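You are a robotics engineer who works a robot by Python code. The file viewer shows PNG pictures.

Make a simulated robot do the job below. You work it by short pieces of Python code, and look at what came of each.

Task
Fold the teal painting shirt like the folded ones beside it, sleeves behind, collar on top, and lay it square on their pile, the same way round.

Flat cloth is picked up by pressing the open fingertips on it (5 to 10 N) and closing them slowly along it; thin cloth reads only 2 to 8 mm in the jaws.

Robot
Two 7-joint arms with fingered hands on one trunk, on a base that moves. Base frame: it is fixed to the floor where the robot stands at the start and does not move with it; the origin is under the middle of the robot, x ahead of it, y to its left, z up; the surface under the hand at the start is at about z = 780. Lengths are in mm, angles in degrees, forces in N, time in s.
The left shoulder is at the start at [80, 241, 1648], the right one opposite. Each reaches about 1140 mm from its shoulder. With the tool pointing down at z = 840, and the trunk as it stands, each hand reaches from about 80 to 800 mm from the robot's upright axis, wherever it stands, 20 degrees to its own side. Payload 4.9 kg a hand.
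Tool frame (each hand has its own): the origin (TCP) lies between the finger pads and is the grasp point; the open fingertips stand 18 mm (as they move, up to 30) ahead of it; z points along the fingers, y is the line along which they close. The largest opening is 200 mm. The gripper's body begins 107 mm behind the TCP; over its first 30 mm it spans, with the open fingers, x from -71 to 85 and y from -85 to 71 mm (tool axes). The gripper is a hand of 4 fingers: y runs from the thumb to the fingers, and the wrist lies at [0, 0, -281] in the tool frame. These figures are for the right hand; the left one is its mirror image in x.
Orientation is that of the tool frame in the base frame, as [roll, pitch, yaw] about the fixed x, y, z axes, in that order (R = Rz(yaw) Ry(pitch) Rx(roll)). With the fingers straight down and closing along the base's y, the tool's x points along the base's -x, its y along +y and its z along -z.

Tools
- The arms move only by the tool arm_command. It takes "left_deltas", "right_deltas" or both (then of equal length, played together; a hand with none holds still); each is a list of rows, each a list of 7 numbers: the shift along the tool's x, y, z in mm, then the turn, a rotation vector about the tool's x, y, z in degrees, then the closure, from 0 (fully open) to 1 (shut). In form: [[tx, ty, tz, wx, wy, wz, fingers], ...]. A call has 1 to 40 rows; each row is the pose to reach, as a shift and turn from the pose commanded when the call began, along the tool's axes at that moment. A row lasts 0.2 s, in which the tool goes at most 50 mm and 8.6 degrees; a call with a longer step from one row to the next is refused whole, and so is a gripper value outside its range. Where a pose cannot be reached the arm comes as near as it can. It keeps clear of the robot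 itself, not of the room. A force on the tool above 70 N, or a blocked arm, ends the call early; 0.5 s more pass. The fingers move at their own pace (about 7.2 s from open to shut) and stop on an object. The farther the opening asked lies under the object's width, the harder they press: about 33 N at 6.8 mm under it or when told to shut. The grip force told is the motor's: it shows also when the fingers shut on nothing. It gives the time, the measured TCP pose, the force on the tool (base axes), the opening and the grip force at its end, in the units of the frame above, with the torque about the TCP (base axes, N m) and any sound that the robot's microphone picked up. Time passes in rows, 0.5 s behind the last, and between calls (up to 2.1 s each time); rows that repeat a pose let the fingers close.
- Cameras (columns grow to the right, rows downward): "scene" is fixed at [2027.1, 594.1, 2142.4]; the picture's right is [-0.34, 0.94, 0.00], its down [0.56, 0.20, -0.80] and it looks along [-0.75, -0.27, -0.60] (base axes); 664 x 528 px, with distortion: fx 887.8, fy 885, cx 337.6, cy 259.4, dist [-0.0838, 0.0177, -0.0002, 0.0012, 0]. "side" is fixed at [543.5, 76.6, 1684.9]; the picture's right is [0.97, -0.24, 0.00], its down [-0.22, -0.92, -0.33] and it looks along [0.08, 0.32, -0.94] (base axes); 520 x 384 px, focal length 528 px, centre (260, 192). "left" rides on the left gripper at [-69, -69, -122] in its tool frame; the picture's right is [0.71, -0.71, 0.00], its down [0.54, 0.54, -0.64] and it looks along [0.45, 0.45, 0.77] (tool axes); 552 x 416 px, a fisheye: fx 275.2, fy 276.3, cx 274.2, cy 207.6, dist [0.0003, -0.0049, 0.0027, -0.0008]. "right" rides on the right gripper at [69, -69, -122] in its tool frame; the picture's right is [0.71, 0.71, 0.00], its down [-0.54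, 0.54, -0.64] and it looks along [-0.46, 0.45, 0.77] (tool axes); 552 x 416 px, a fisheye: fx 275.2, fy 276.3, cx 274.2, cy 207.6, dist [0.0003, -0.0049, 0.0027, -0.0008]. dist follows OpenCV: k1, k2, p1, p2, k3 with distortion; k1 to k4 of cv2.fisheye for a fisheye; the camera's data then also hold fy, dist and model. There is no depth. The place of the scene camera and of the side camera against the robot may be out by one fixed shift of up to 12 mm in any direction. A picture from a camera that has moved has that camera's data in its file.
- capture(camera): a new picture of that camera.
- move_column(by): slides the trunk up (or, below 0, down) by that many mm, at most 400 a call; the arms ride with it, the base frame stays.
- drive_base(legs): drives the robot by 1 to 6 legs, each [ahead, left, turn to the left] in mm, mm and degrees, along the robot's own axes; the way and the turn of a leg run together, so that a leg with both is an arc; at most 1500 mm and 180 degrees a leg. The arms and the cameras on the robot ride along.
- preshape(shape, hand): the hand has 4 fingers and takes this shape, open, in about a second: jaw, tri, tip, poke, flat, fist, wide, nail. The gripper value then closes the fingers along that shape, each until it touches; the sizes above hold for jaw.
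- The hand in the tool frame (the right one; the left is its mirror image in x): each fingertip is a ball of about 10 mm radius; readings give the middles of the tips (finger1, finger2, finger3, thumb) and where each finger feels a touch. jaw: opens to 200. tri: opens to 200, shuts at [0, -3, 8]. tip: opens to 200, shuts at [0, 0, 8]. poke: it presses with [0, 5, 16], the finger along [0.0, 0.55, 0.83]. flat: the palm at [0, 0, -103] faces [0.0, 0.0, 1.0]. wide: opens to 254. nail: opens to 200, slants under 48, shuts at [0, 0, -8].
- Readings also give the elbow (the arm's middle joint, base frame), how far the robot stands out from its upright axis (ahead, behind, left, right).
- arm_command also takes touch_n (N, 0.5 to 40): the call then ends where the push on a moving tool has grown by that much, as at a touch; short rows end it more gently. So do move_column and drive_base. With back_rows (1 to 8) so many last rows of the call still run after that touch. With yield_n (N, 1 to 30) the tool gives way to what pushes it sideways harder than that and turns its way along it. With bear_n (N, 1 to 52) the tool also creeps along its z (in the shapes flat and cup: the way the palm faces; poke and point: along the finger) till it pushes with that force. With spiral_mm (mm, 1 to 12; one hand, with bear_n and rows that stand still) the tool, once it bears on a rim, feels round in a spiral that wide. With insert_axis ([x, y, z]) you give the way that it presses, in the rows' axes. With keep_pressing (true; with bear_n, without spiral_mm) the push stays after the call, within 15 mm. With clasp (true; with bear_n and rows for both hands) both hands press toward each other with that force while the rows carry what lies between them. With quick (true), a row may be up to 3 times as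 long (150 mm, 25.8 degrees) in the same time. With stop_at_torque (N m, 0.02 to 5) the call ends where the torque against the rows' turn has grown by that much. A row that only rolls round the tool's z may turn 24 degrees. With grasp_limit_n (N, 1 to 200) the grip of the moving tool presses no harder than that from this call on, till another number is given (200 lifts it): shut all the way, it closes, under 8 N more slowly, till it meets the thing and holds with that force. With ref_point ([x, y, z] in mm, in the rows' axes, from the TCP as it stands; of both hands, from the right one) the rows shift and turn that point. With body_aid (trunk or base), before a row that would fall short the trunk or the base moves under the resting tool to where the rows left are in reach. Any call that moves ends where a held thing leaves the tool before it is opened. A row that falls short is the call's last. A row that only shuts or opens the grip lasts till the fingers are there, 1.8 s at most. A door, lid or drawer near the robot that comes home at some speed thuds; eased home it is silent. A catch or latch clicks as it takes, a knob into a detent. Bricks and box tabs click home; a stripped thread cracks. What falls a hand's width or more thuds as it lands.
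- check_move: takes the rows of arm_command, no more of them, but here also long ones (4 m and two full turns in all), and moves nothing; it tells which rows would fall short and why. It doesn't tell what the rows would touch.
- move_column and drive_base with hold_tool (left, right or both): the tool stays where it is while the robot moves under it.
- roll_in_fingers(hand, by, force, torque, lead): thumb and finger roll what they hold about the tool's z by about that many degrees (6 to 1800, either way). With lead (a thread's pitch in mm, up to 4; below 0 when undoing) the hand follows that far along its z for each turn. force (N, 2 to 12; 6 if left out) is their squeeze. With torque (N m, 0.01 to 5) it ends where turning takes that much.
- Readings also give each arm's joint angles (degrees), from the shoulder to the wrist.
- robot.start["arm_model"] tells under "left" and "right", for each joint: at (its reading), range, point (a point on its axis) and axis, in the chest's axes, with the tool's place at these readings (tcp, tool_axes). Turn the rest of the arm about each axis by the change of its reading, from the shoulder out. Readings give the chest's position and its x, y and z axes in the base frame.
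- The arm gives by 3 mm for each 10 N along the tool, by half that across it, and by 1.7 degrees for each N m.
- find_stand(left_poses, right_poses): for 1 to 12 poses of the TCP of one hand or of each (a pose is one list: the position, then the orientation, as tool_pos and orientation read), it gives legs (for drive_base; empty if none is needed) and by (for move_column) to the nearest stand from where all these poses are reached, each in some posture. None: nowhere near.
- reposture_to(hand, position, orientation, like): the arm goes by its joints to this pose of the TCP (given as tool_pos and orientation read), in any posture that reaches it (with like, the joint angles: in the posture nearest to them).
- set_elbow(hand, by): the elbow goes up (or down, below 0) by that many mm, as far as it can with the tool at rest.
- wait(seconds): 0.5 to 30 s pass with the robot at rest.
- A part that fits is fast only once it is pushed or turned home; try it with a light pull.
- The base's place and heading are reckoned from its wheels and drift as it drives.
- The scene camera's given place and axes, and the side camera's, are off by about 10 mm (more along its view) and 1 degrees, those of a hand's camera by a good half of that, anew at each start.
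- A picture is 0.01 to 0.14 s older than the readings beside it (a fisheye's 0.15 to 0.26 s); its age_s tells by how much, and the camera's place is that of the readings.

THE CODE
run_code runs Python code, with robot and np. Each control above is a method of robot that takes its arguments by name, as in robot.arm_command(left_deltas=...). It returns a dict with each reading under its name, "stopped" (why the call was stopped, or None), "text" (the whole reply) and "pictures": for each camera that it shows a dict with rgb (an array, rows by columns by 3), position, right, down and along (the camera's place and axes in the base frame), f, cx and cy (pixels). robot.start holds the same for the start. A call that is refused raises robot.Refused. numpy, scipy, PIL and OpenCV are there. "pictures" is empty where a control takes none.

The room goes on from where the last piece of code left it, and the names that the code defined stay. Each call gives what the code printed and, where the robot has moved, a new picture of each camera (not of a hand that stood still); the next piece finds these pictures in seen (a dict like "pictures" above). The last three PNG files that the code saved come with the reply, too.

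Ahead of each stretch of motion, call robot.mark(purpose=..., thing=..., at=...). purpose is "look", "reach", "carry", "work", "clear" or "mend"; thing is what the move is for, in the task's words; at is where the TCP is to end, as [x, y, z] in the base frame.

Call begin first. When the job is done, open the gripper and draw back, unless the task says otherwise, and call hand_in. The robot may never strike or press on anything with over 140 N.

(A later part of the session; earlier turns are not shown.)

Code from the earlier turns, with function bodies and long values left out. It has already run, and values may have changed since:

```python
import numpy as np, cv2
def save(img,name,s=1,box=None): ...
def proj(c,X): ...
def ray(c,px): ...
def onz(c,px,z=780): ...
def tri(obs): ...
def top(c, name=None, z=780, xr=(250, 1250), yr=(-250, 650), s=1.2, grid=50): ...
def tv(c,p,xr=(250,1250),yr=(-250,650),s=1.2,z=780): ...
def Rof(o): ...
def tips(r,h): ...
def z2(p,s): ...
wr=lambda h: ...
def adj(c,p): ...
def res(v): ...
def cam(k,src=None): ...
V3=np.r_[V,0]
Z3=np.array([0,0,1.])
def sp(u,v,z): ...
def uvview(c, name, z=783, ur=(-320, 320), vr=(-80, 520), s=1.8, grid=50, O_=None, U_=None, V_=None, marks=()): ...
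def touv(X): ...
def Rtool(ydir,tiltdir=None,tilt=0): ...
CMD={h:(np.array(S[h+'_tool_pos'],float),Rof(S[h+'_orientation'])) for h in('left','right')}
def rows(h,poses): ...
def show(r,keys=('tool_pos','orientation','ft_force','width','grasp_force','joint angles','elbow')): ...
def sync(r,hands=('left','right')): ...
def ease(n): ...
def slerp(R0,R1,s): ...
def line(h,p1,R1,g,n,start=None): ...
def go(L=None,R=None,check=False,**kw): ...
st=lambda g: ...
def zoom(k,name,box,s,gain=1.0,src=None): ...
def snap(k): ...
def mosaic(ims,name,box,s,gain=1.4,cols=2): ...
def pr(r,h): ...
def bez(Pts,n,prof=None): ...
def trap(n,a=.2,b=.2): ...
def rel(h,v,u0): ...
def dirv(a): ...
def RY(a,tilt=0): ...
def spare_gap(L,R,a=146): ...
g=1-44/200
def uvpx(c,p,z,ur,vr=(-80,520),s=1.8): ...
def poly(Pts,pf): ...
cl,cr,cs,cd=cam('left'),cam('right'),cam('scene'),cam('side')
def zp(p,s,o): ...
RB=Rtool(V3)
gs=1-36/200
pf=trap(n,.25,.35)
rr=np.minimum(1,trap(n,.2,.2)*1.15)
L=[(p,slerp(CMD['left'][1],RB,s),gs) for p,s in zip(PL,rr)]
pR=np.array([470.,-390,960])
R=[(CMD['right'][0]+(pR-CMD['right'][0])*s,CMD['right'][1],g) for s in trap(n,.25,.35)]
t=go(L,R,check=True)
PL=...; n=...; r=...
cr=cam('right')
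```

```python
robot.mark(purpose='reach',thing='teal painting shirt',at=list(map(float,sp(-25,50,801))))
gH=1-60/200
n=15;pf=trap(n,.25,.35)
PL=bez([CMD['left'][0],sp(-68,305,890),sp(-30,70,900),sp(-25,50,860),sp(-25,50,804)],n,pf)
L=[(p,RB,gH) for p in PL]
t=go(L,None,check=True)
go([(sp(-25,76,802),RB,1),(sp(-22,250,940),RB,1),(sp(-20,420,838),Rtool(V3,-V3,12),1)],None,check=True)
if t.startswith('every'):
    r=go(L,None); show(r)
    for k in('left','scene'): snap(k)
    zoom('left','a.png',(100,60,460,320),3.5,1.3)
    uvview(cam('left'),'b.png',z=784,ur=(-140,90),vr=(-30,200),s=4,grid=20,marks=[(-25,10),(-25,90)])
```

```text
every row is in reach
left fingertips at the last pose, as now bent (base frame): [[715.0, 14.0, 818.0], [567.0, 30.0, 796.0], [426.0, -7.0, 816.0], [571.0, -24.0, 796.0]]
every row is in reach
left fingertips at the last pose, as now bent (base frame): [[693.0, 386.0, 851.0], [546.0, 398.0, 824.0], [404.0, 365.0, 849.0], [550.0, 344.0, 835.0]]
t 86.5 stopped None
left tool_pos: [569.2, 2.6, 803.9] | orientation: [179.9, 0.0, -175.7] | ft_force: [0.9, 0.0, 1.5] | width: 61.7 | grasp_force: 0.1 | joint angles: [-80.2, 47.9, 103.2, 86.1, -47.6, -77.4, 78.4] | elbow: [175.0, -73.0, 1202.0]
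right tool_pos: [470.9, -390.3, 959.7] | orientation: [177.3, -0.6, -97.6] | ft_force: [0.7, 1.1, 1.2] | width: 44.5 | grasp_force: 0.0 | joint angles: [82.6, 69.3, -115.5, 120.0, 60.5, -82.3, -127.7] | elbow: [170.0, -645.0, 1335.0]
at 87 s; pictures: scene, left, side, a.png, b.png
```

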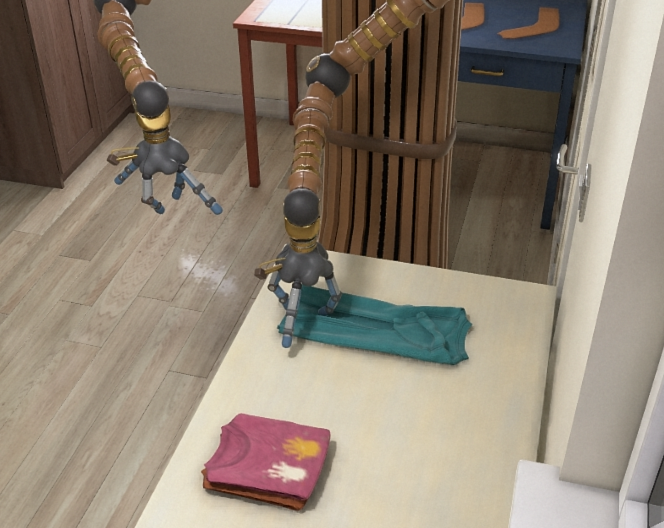

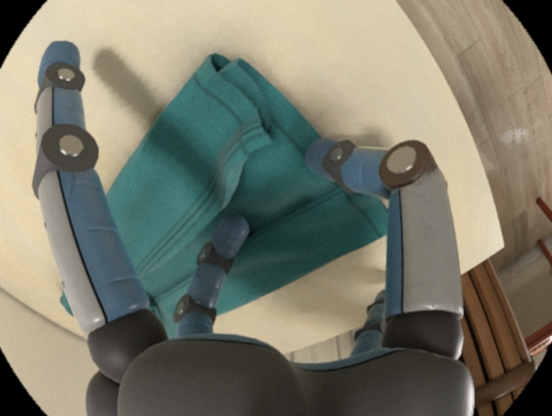

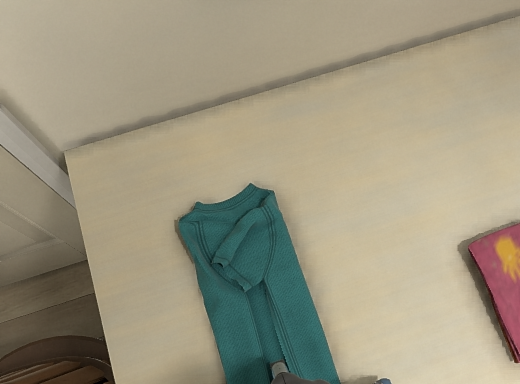

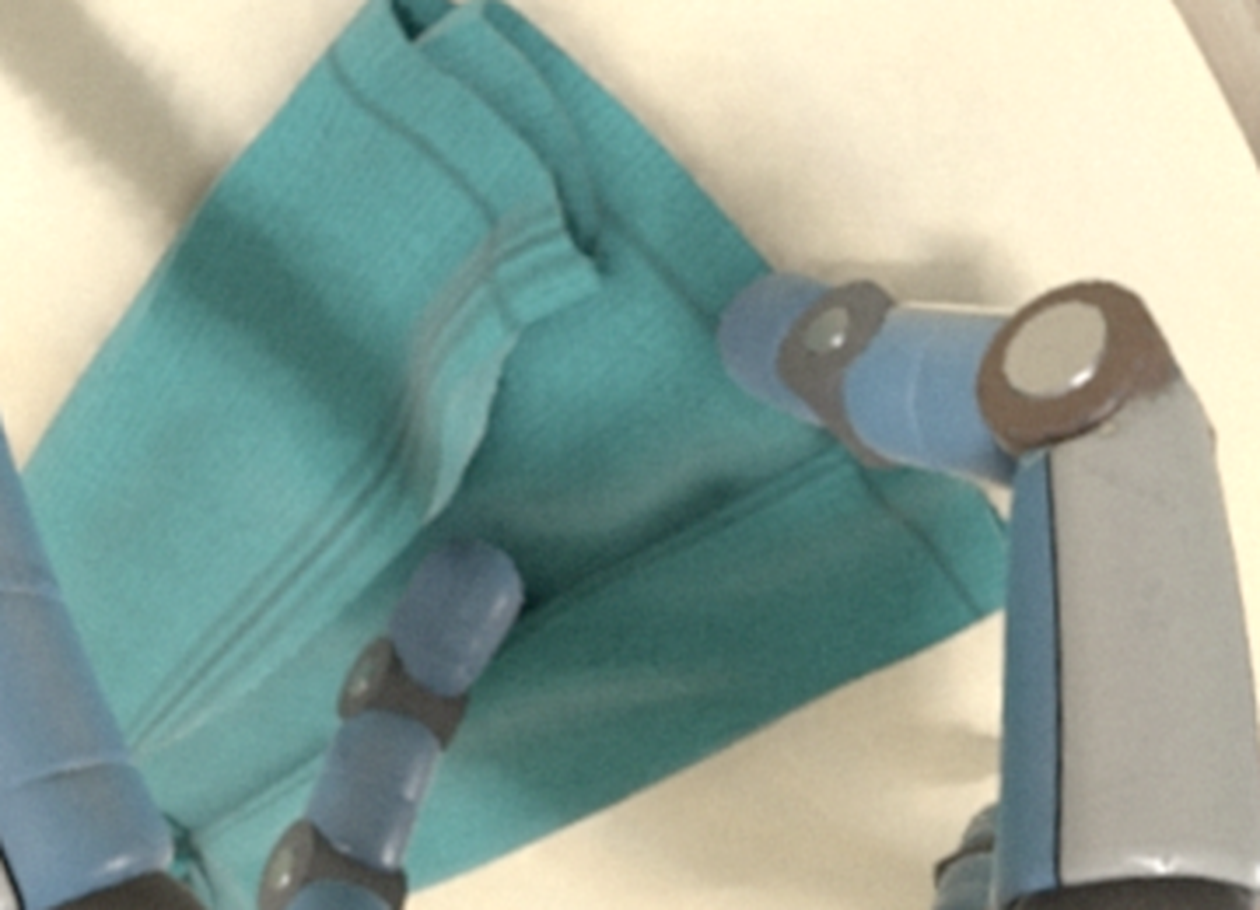

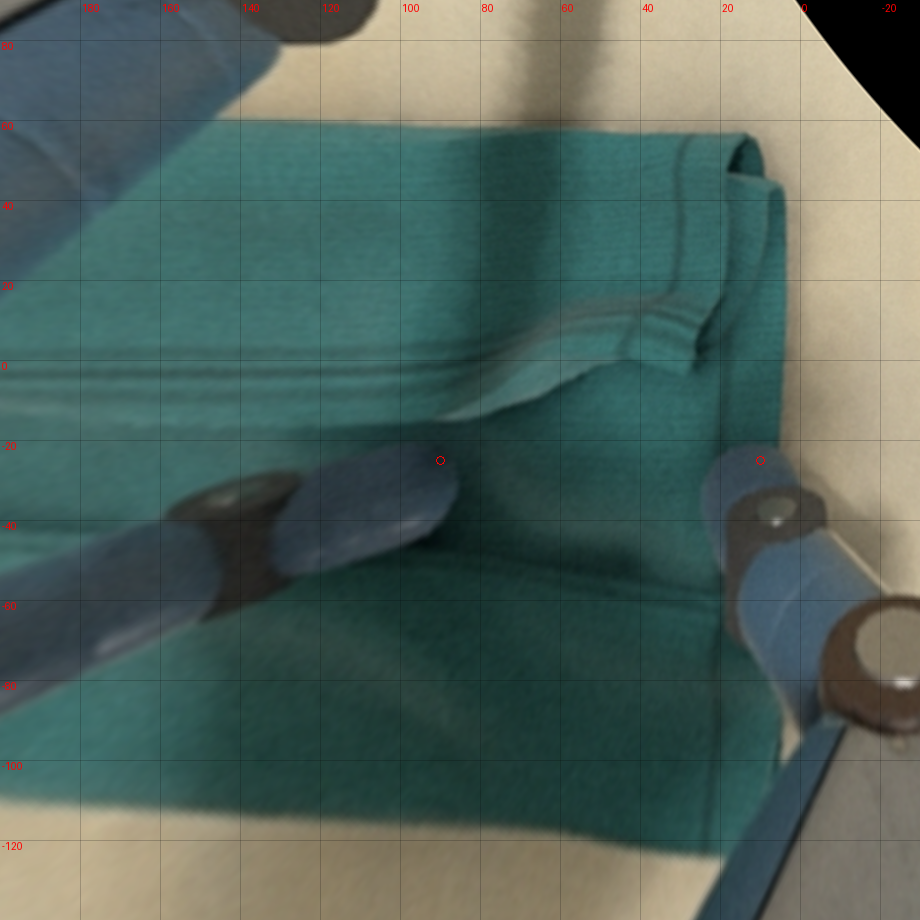

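```python
q=[[0,min(2,i),0,0,0,0,gH] for i in range(1,8)]
r=robot.arm_command(left_deltas=q,bear_n=9); pr(r,'left')
A=[]
if r['left_ft_force'][2]>5:
    q=[[0,29*s,0,0,0,0,1.] for s in np.arange(1,11)/10]+[[0,29,0,0,0,0,1.]]
    r=robot.arm_command(left_deltas=q,bear_n=9); pr(r,'left'); A.append(snap('left')['rgb'])
    sync(r,('left',)); CMD['left']=(CMD['left'][0]-Z3*4.5,CMD['left'][1]); print(touv(CMD['left'][0]))
    robot.mark(purpose='work',thing='teal painting shirt',at=list(map(float,sp(-20,420,840))))
    n=13
    PL=bez([CMD['left'][0],sp(-25,90,890),sp(-24,160,945),sp(-23,245,945)],n,trap(n,.3,.25))
    r=go([(p,RB,1) for p in PL],None); pr(r,'left'); A.append(snap('left')['rgb'])
    mosaic(A,'a.png',(100,60,440,330),2.2,1.3)
    for k in('scene','side','right'): snap(k)
    zoom('scene','c.png',(230,200,530,420),4.5); zoom('right','b.png',(0,130,250,380),4)
```

```text
88.5 None tool_pos=[569.4, 5.2, 796.5] ft_force=[-2.0, -0.7, 10.7] width=50.7 grasp_force=1.7 fingertips=[[-126.3, 0.2, 0.8], [0.4, 26.5, 4.4], [130.6, -0.3, -0.6], [0.2, -27.5, 4.0]] touch=None
91.2 None tool_pos=[567.5, 32.5, 798.1] ft_force=[0.6, -4.3, 8.6] width=14.0 grasp_force=33.3 fingertips=[[-115.6, -0.5, 6.2], [-0.1, 7.6, 3.4], [119.0, -0.3, 5.1], [0.2, -13.9, 5.7]] touch=None
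[-25.7  79.2 793.6]
94.2 None tool_pos=[557.7, 198.9, 946.2] ft_force=[0.1, -1.6, -0.6] width=13.6 grasp_force=33.2 fingertips=[[-115.6, -0.5, 6.2], [-0.1, 7.6, 3.4], [116.3, 0.5, 6.4], [0.3, -12.5, 5.5]] touch=None
at 95 s; pictures: scene, left, side, a.png, c.png, b.png
```

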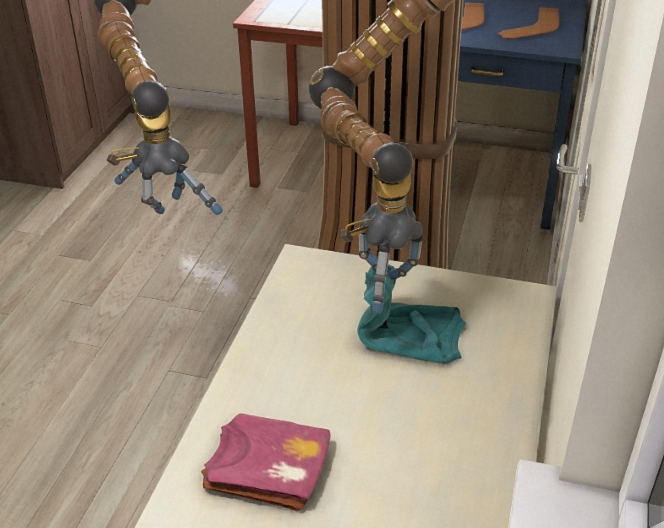

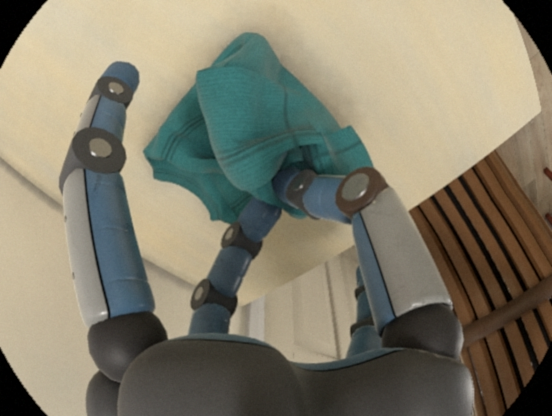

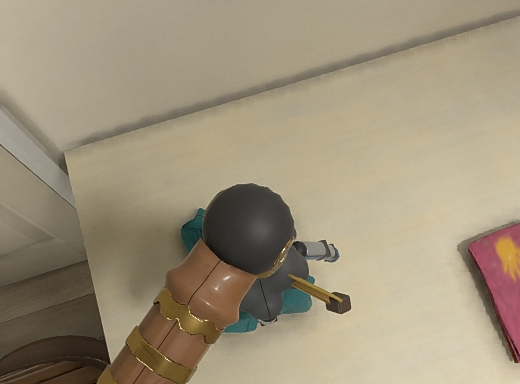

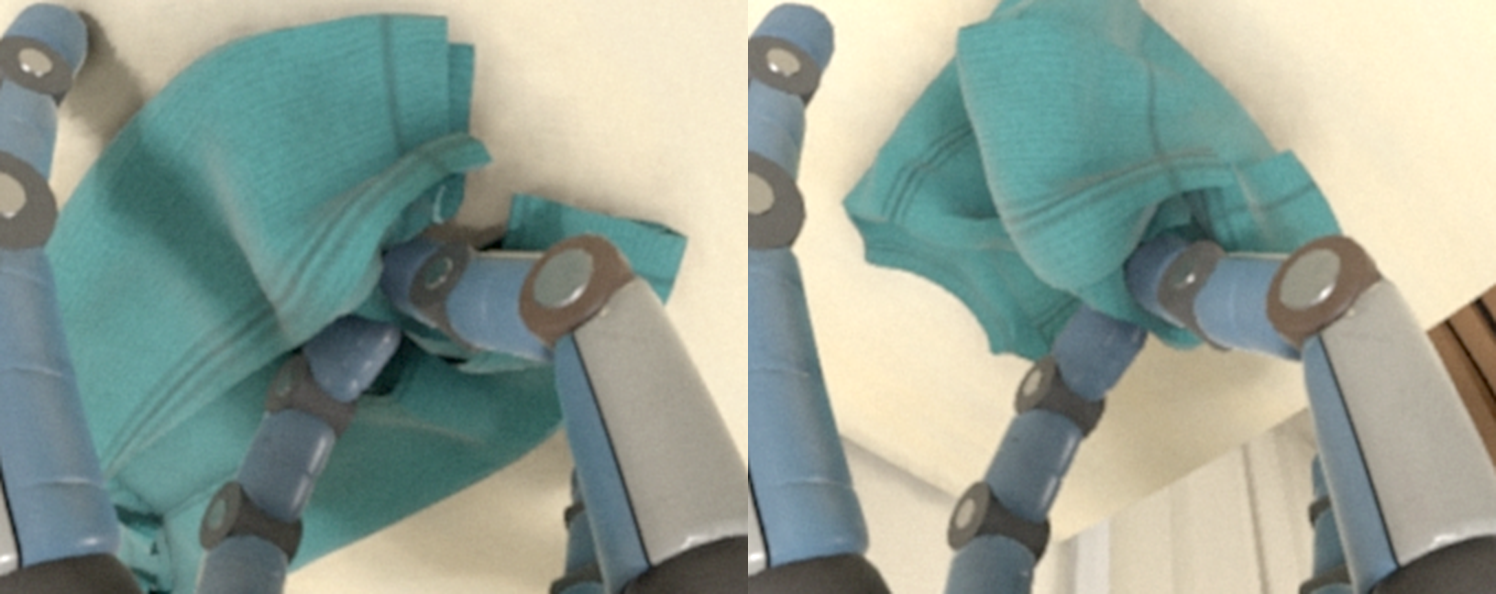

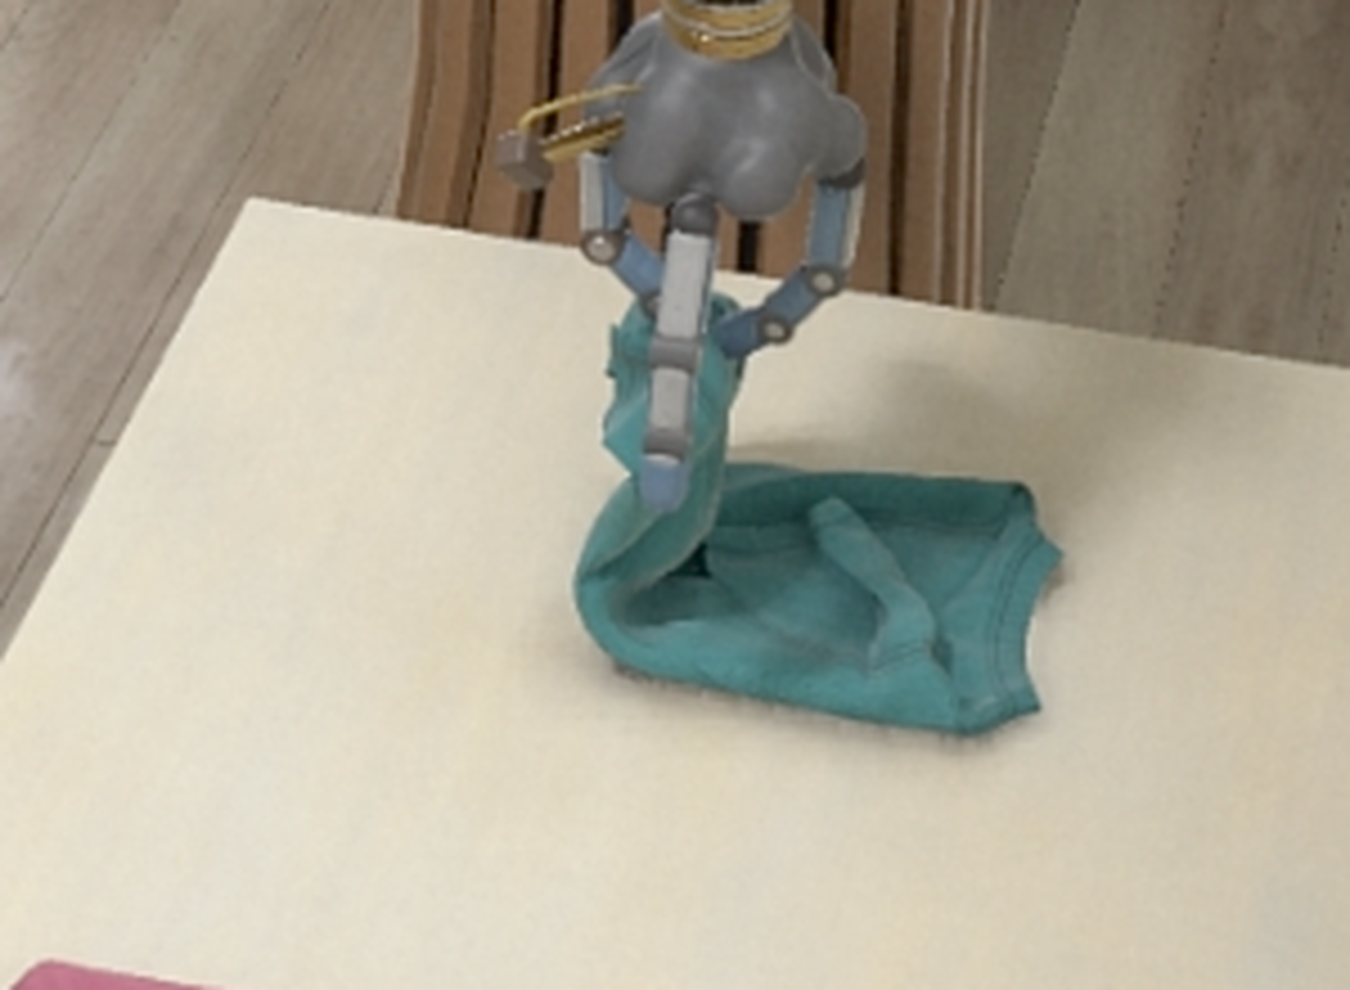

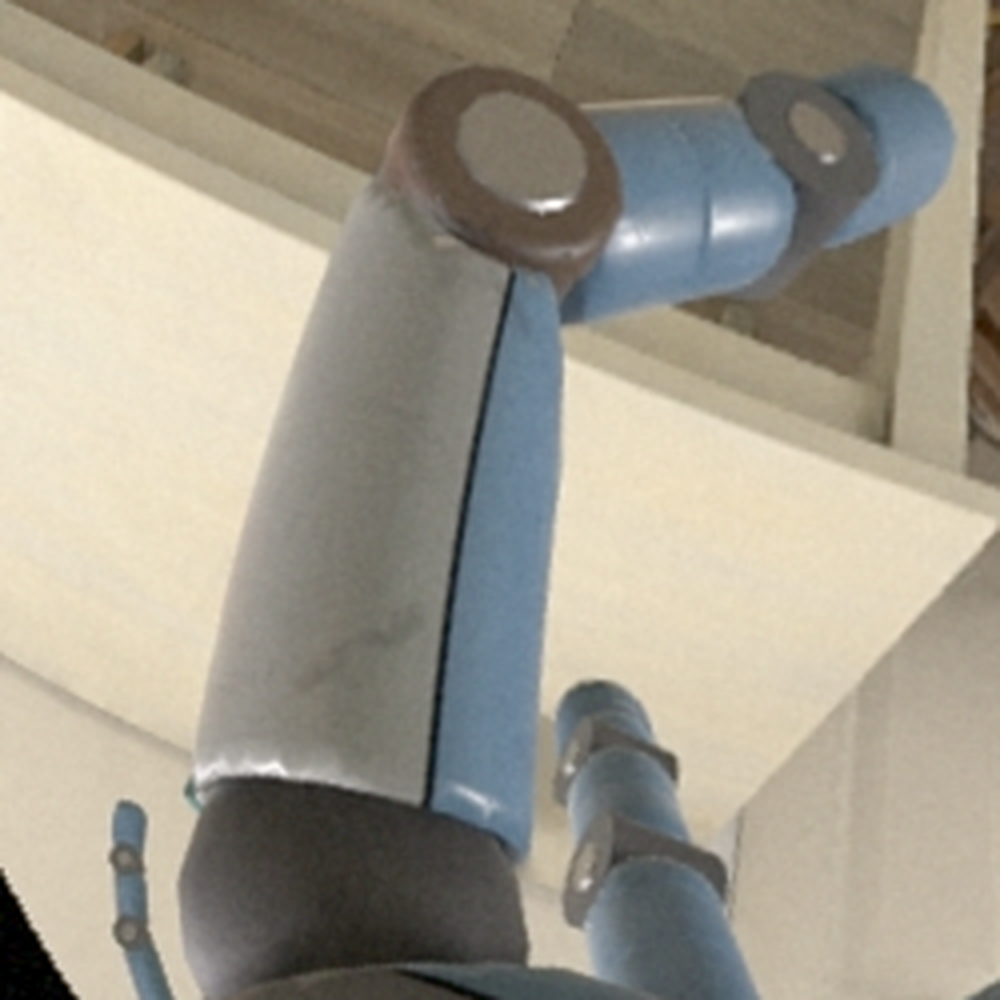

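```python
cl,cs,cd=cam('left'),cam('scene'),cam('side')
pin=np.array(r['left_tool_pos'])+Z3*8
for n_,px in [('ridge end',(196,72)),('tail corner',(349,128))]:
    o,d=ray(cl,px)
    for rad in (80,90,100):
        b=d@(o-pin); disc=b*b-((o-pin)@(o-pin)-rad**2)
        if disc>0: print(n_,rad,touv(o+d*(-b+np.sqrt(disc))),touv(o+d*(-b-np.sqrt(disc))))
print('collar tips',touv(onz(cs,zp((1040,710),4.5,(230,200)),785)),touv(onz(cs,zp((1064,555),4.5,(230,200)),790)))
uvview(cs,'a.png',z=788,ur=(-200,200)); zoom('scene','b.png',(340,255,480,375),9); zoom('left','c.png',(120,10,400,250),4.5,1.3)
```

```text
ridge end 90 [ 59.4 222.1 926.2] [ 56.9 207.1 969.8]
ridge end 100 [ 60.8 230.6 901.5] [ 55.5 198.5 994.6]
tail corner 80 [-38.5 188.1 901.1] [  6.8 179.7 988.1]
tail corner 90 [-45.4 189.4 887.9] [  13.7  178.4 1001.3]
tail corner 100 [-51.6 190.5 876. ] [  19.8  177.3 1013.2]
collar tips [ 35.6 425.4 785. ] [-75.6 420.1 790. ]
at 95 s; pictures: a.png, b.png, c.png
```

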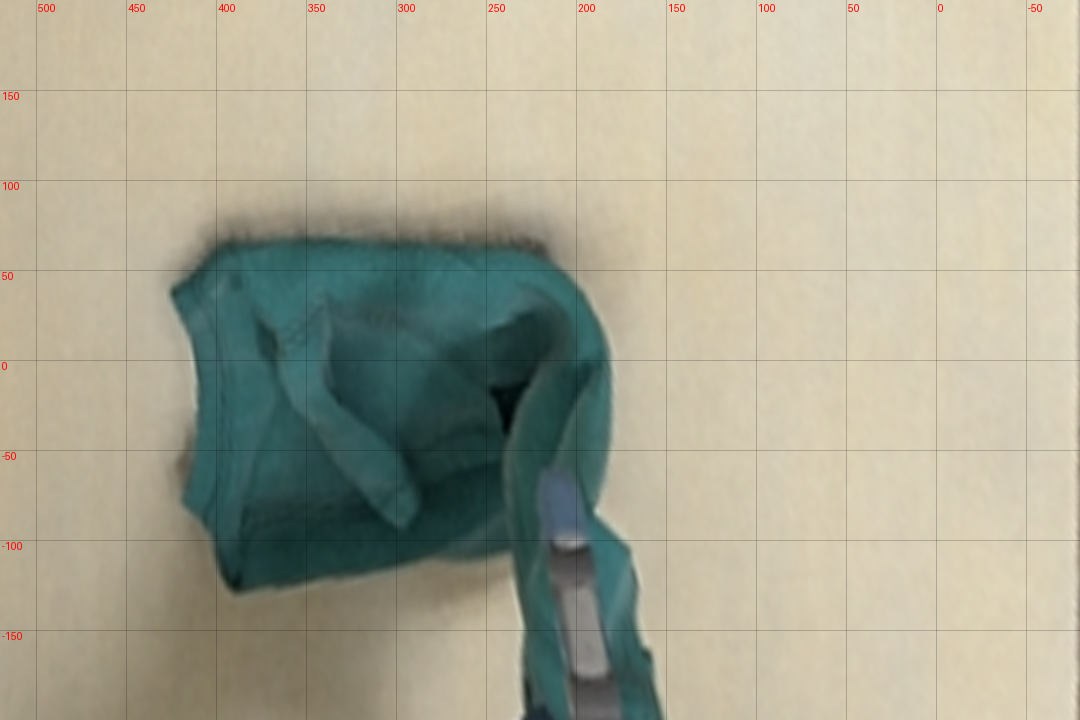

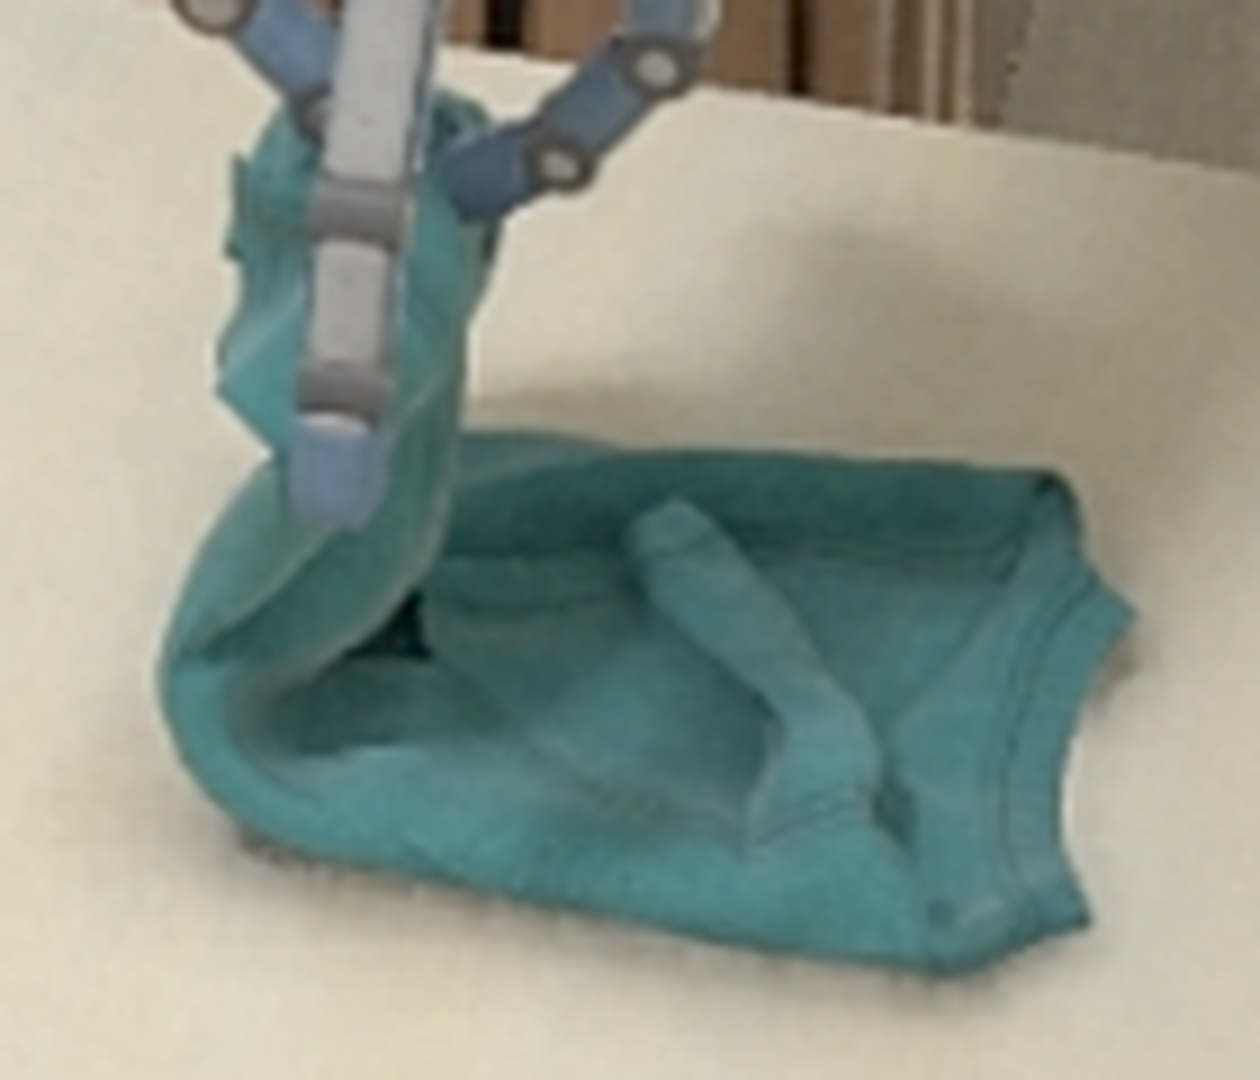

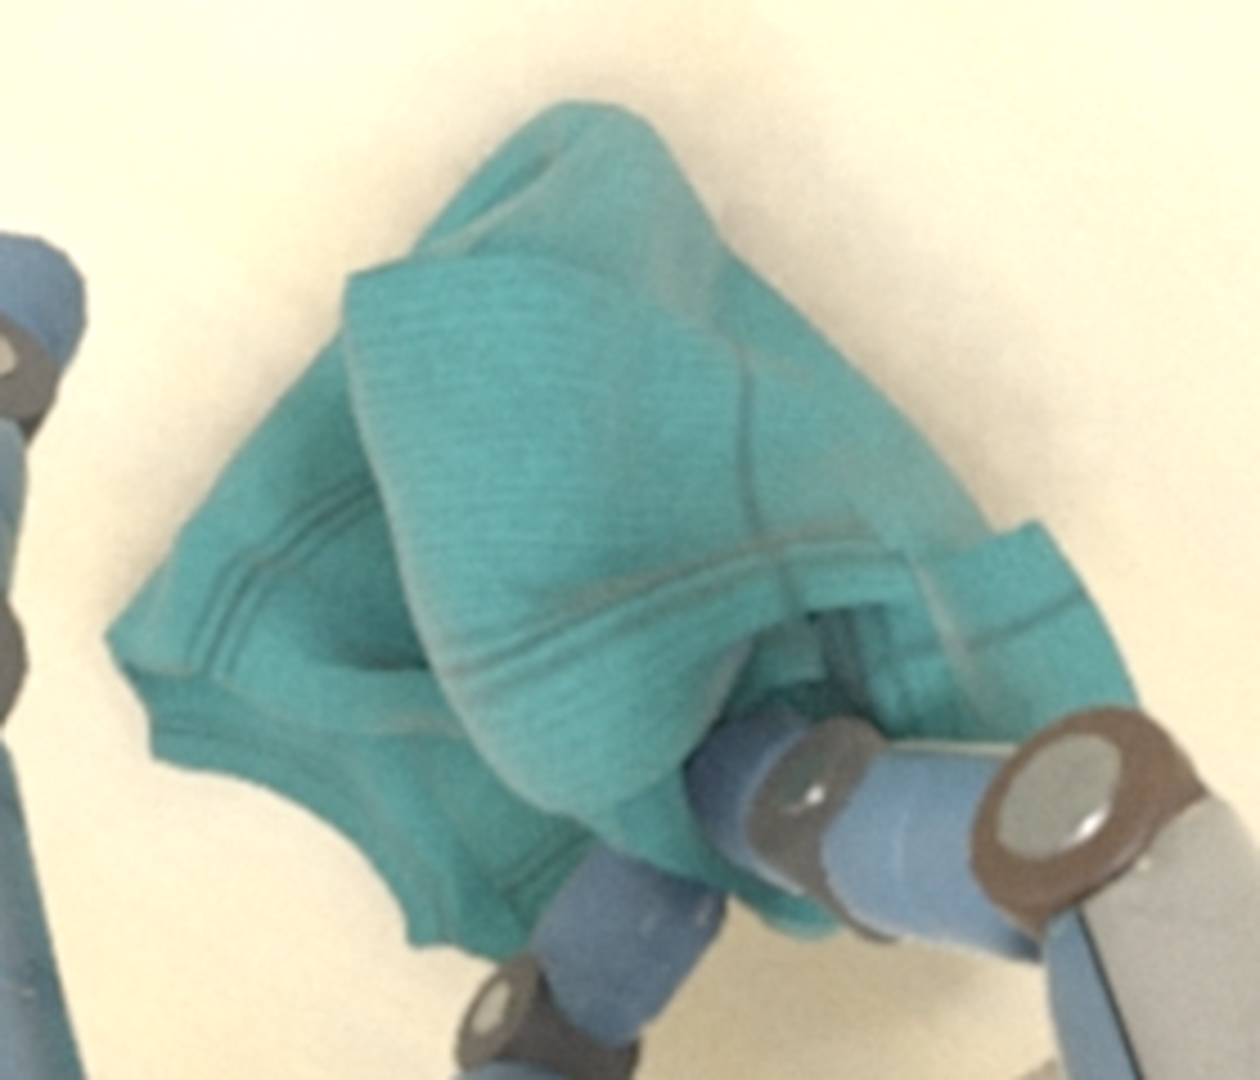

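```python
X3=np.array([1.,0,0]);Y3=np.array([0,1.,0])
def rel_(u,v,z,ub=205,vb=-385): return np.array([v-vb,ub-u,z])
for tilt in (45,):
    RLc=Rtool(Y3,-Y3,tilt); RRc=Rtool(Y3,Y3,tilt)
    for ub in (205,100):
        way=[(-20,255,900,130),(-20,255,825,75),(-20,255,1060,75),(430,-10,1060,75),(430,200,850,75)]
        L=[(rel_(u-a,v,z,ub),RLc,1) for u,v,z,a in way]; R=[(rel_(u+a,v,z,ub),RRc,1) for u,v,z,a in way]
        print('ub',ub); go(L,R,check=True)
```

```text
ub 205
every row is in reach
left fingertips at the last pose, as now bent (base frame): [[699.0, -153.0, 845.0], [584.0, -146.0, 843.0], [468.0, -153.0, 846.0], [584.0, -161.0, 854.0]]
right fingertips at the last pose, as now bent (base frame): [[439.0, -309.0, 859.0], [585.0, -271.0, 867.0], [731.0, -308.0, 859.0], [585.0, -316.0, 822.0]]
ub 100
left hand would fall short: row 4, 5 (row 4: the arm would meet the robot's body; short by 40.0 mm and 0.0 degrees; another posture of the arm reaches the last pose; with body_aid the robot looks for a place from which the rows are in reach)
left fingertips at the last pose, as now bent (base frame): [[699.0, -258.0, 845.0], [584.0, -251.0, 842.0], [468.0, -258.0, 846.0], [584.0, -266.0, 854.0]]
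right fingertips at the last pose, as now bent (base frame): [[440.0, -414.0, 859.0], [586.0, -376.0, 867.0], [732.0, -413.0, 859.0], [586.0, -421.0, 822.0]]
at 95 s; pictures: scene, side
```

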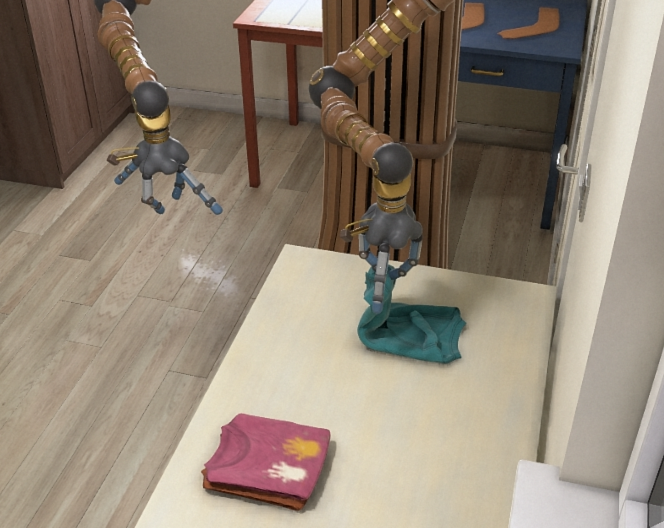

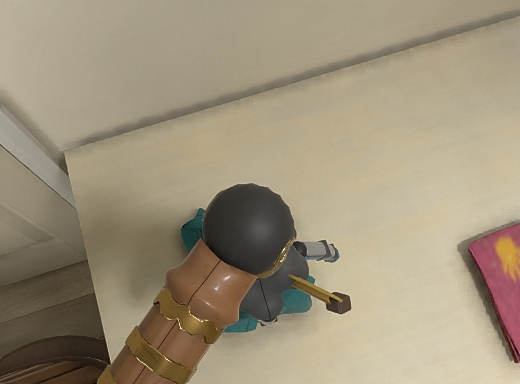

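```python
sync(r,('left',))
robot.mark(purpose='work',thing='teal painting shirt',at=list(map(float,sp(-21,418,842))))
n=14;pf=trap(n,.25,.3); RE=Rtool(V3,-V3,10)
PL=bez([CMD['left'][0],sp(-22,330,940),sp(-21,400,895),sp(-21,418,842)],n,pf)
L=[(p,slerp(RB,RE,s),1) for p,s in zip(PL,pf)]
t=go(L,None,check=True)
if t.startswith('every'):
    r=go(L,None); pr(r,'left')
    for k in('left','scene','side'): snap(k)
    uvview(cam('scene'),'a.png',z=800,ur=(-200,200)); zoom('scene','b.png',(360,260,520,380),8); zoom('left','c.png',(100,0,460,300),3.5,1.3)
```

```text
every row is in reach
left fingertips at the last pose, as now bent (base frame): [[661.0, 379.0, 836.0], [546.0, 377.0, 838.0], [431.0, 361.0, 836.0], [547.0, 358.0, 838.0]]
98.7 None tool_pos=[546.9, 370.2, 841.6] ft_force=[0.1, 1.8, -0.8] width=13.5 grasp_force=32.4 fingertips=[[-115.6, -0.5, 6.2], [-0.1, 7.6, 3.4], [116.3, 0.5, 6.4], [0.0, -12.9, 6.0]] touch=None
at 99 s; pictures: scene, left, side, a.png, b.png, c.png
```

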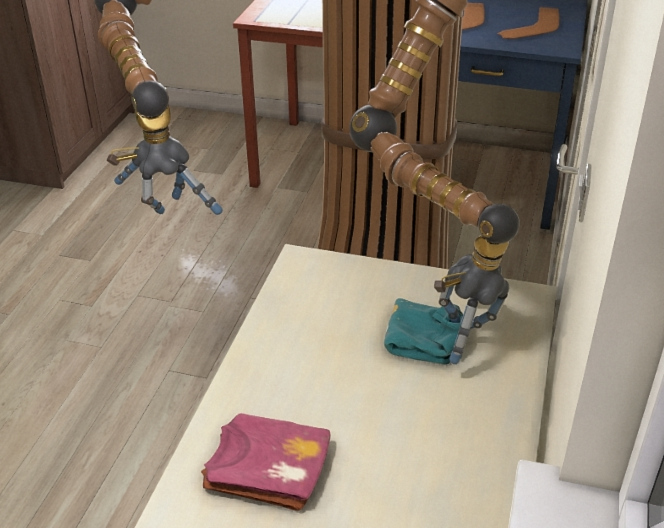

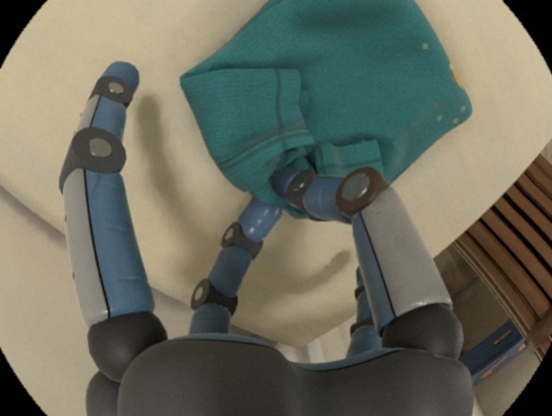

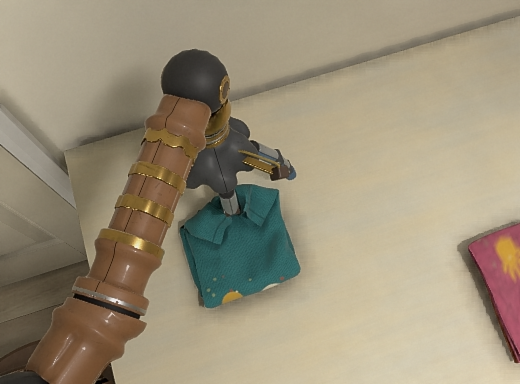

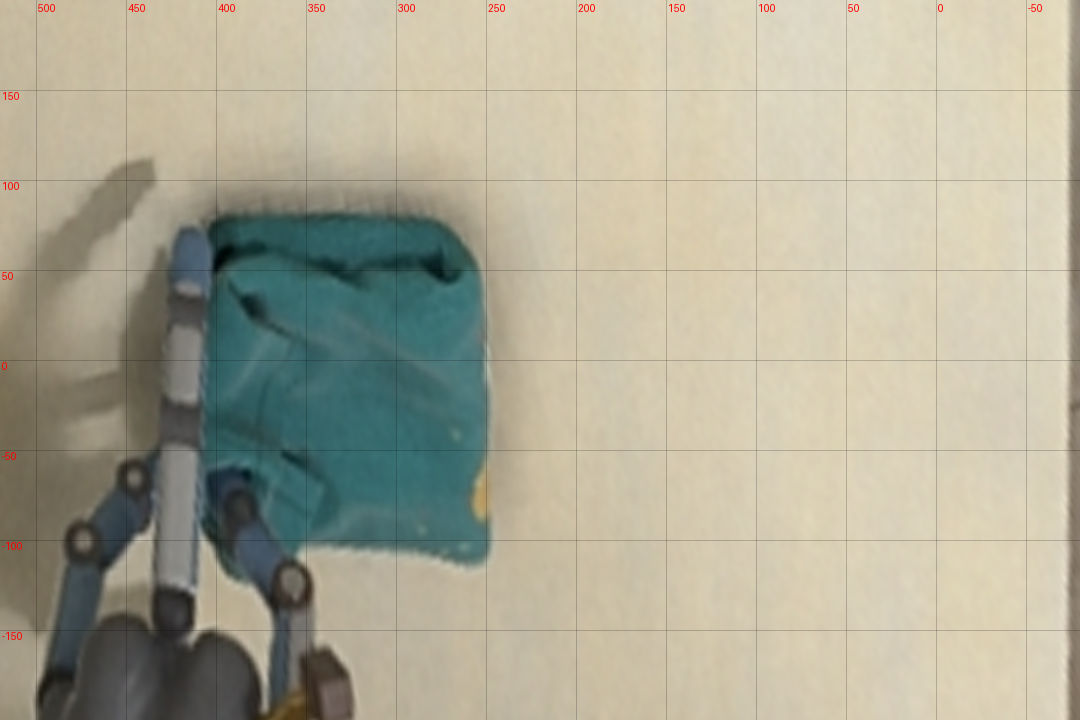

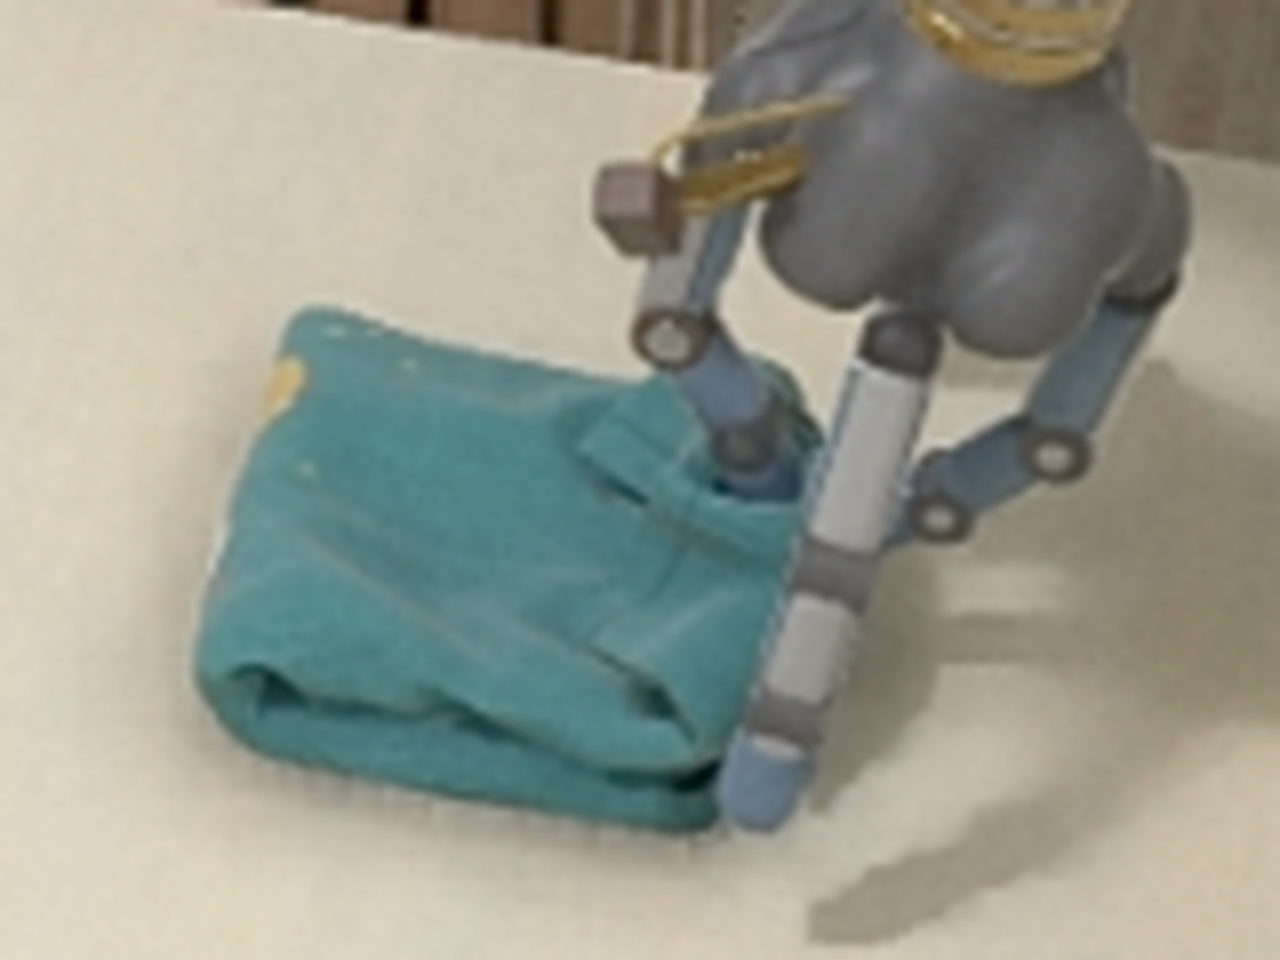

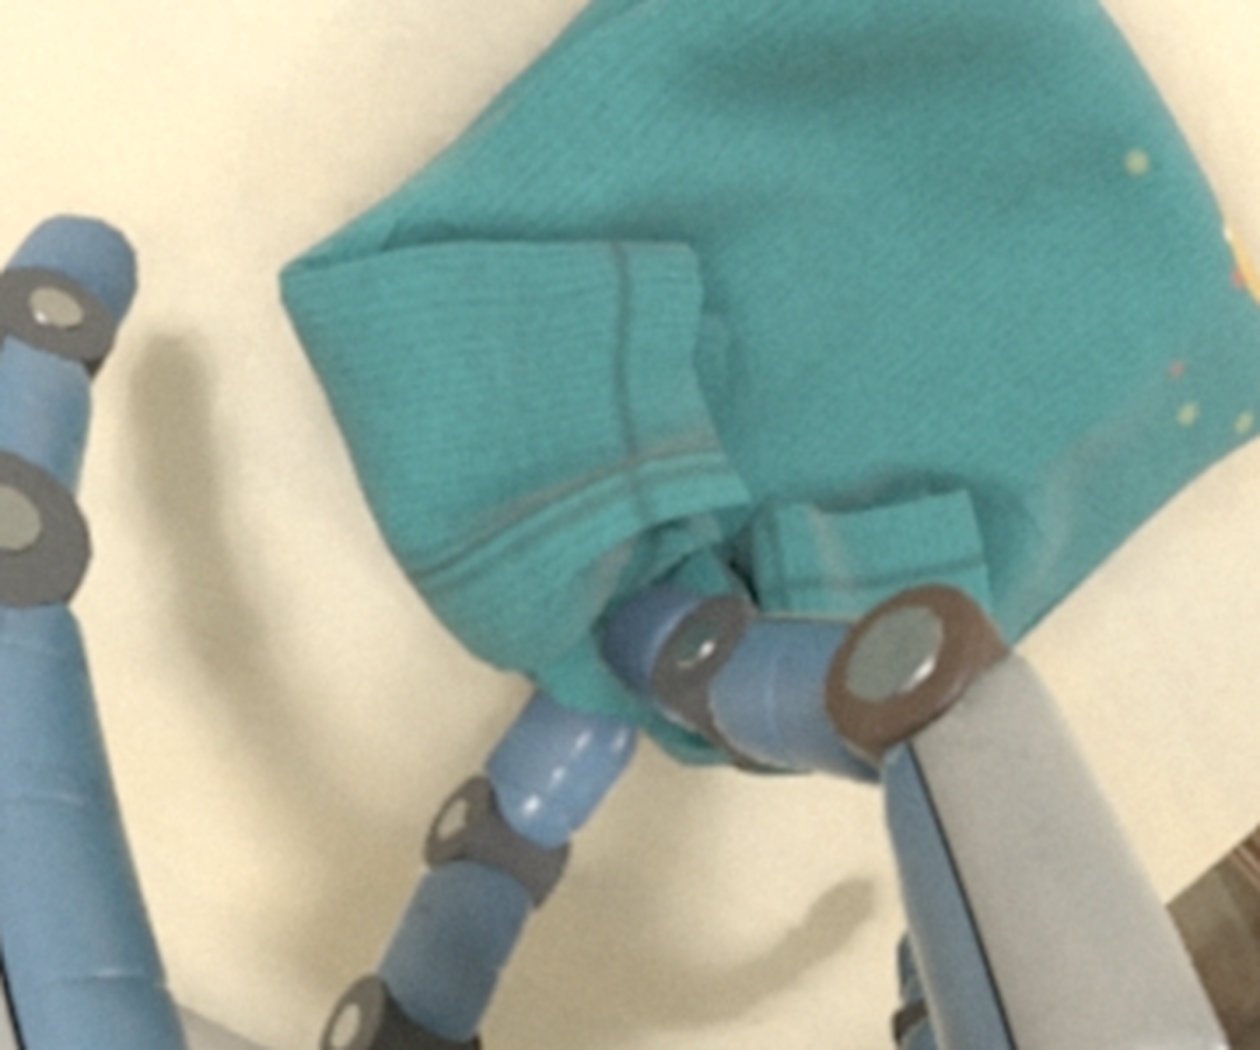

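```python
sync(r,('left',))
robot.mark(purpose='clear',thing='teal painting shirt',at=[560.,330.,975.])
g=1-46/200; p0=CMD['left'][0]
L=[(p0+V3*k,RE,g) for k in(0,2,5,9,13,16,18,19)]
n=11;pf=trap(n,.3,.35)
RH=Rtool(Y3)
PL=bez([L[-1][0],sp(-21,440,900),sp(-21,435,965),np.array([560.,330,975])],n,pf)
L+=[(p,slerp(RE,RH,s),g) for p,s in zip(PL,pf)]
m=len(L); pR=np.array([560.,-140,975])
R=[(CMD['right'][0]+(pR-CMD['right'][0])*s,slerp(CMD['right'][1],RH,s),g) for s in trap(m,.25,.3)]
t=go(L,R,check=True); print(spare_gap(L,R).min())
if t.startswith('every'):
    r=go(L,R); print(r['text'])
    for k in('left','right','scene','side'): snap(k)
    uvview(cam('side'),'a.png',z=810,ur=(-200,200),vr=(150,520),s=2.6); zoom('scene','b.png',(360,260,520,380),8)
    top(cam('right'),'c.png',z=780,xr=(300,2100),yr=(-900,700),s=.6,grid=100)
```

```text
every row is in reach
left fingertips at the last pose, as now bent (base frame): [[674.0, 330.0, 970.0], [559.0, 337.0, 972.0], [443.0, 330.0, 969.0], [559.0, 317.0, 969.0]]
right fingertips at the last pose, as now bent (base frame): [[414.0, -140.0, 988.0], [560.0, -108.0, 967.0], [706.0, -139.0, 988.0], [560.0, -172.0, 967.0]]
470.0
t: 103.2
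left_tool_pos: [558.9, 330.1, 975.8]
left_orientation: [179.8, 0.1, -179.9]
left_ft_force: [1.1, -0.7, 0.0]
left_wrist_torque: [0.13, 0.4, -0.03]
left_width: 45.0
left_grasp_force: 0.1
left_shape: tip
left_fingertips: [[-146.6, 0.2, -13.3], [0.0, 32.5, 8.0], [145.3, 0.2, -12.8], [0.0, -32.6, 8.0]]
left_joint angles: [-53.8, 47.4, 95.8, 113.2, -48.2, -101.1, 32.7]
left_elbow: [306.0, 2.0, 1204.0]
right_tool_pos: [560.2, -140.4, 975.4]
right_orientation: [-179.9, 0.1, -179.7]
right_ft_force: [0.8, -0.2, 0.6]
right_wrist_torque: [0.01, 0.04, -0.05]
right_width: 46.2
right_grasp_force: 0.2
right_shape: tip
right_fingertips: [[146.0, 0.3, -13.0], [-0.4, 33.5, 7.9], [-146.7, 0.6, -13.0], [0.6, -32.8, 8.0]]
right_joint angles: [52.0, 45.7, -94.2, 112.6, 46.7, -102.7, -33.1]
right_elbow: [308.0, -466.0, 1195.0]
left joints allow a turn about the tool's z of: [220.0, -160.0]
right joints allow a turn about the tool's z of: [220.0, -160.0]
trunk travel left (down, up): [-527.0, 313.0]
robot x, y, heading: [-0.8, -0.1, -0.2]
stands out: [720.0, 300.0, 410.0, 560.0]
chest position: [5.9, -1.5, 1509.2]
chest axes: [[1.0, -0.0001, -0.0039], [0.0001, 1.0, 0.001], [0.0039, -0.001, 1.0]]
at 103 s; pictures: scene, right, left, side, a.png, b.png, c.png
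```

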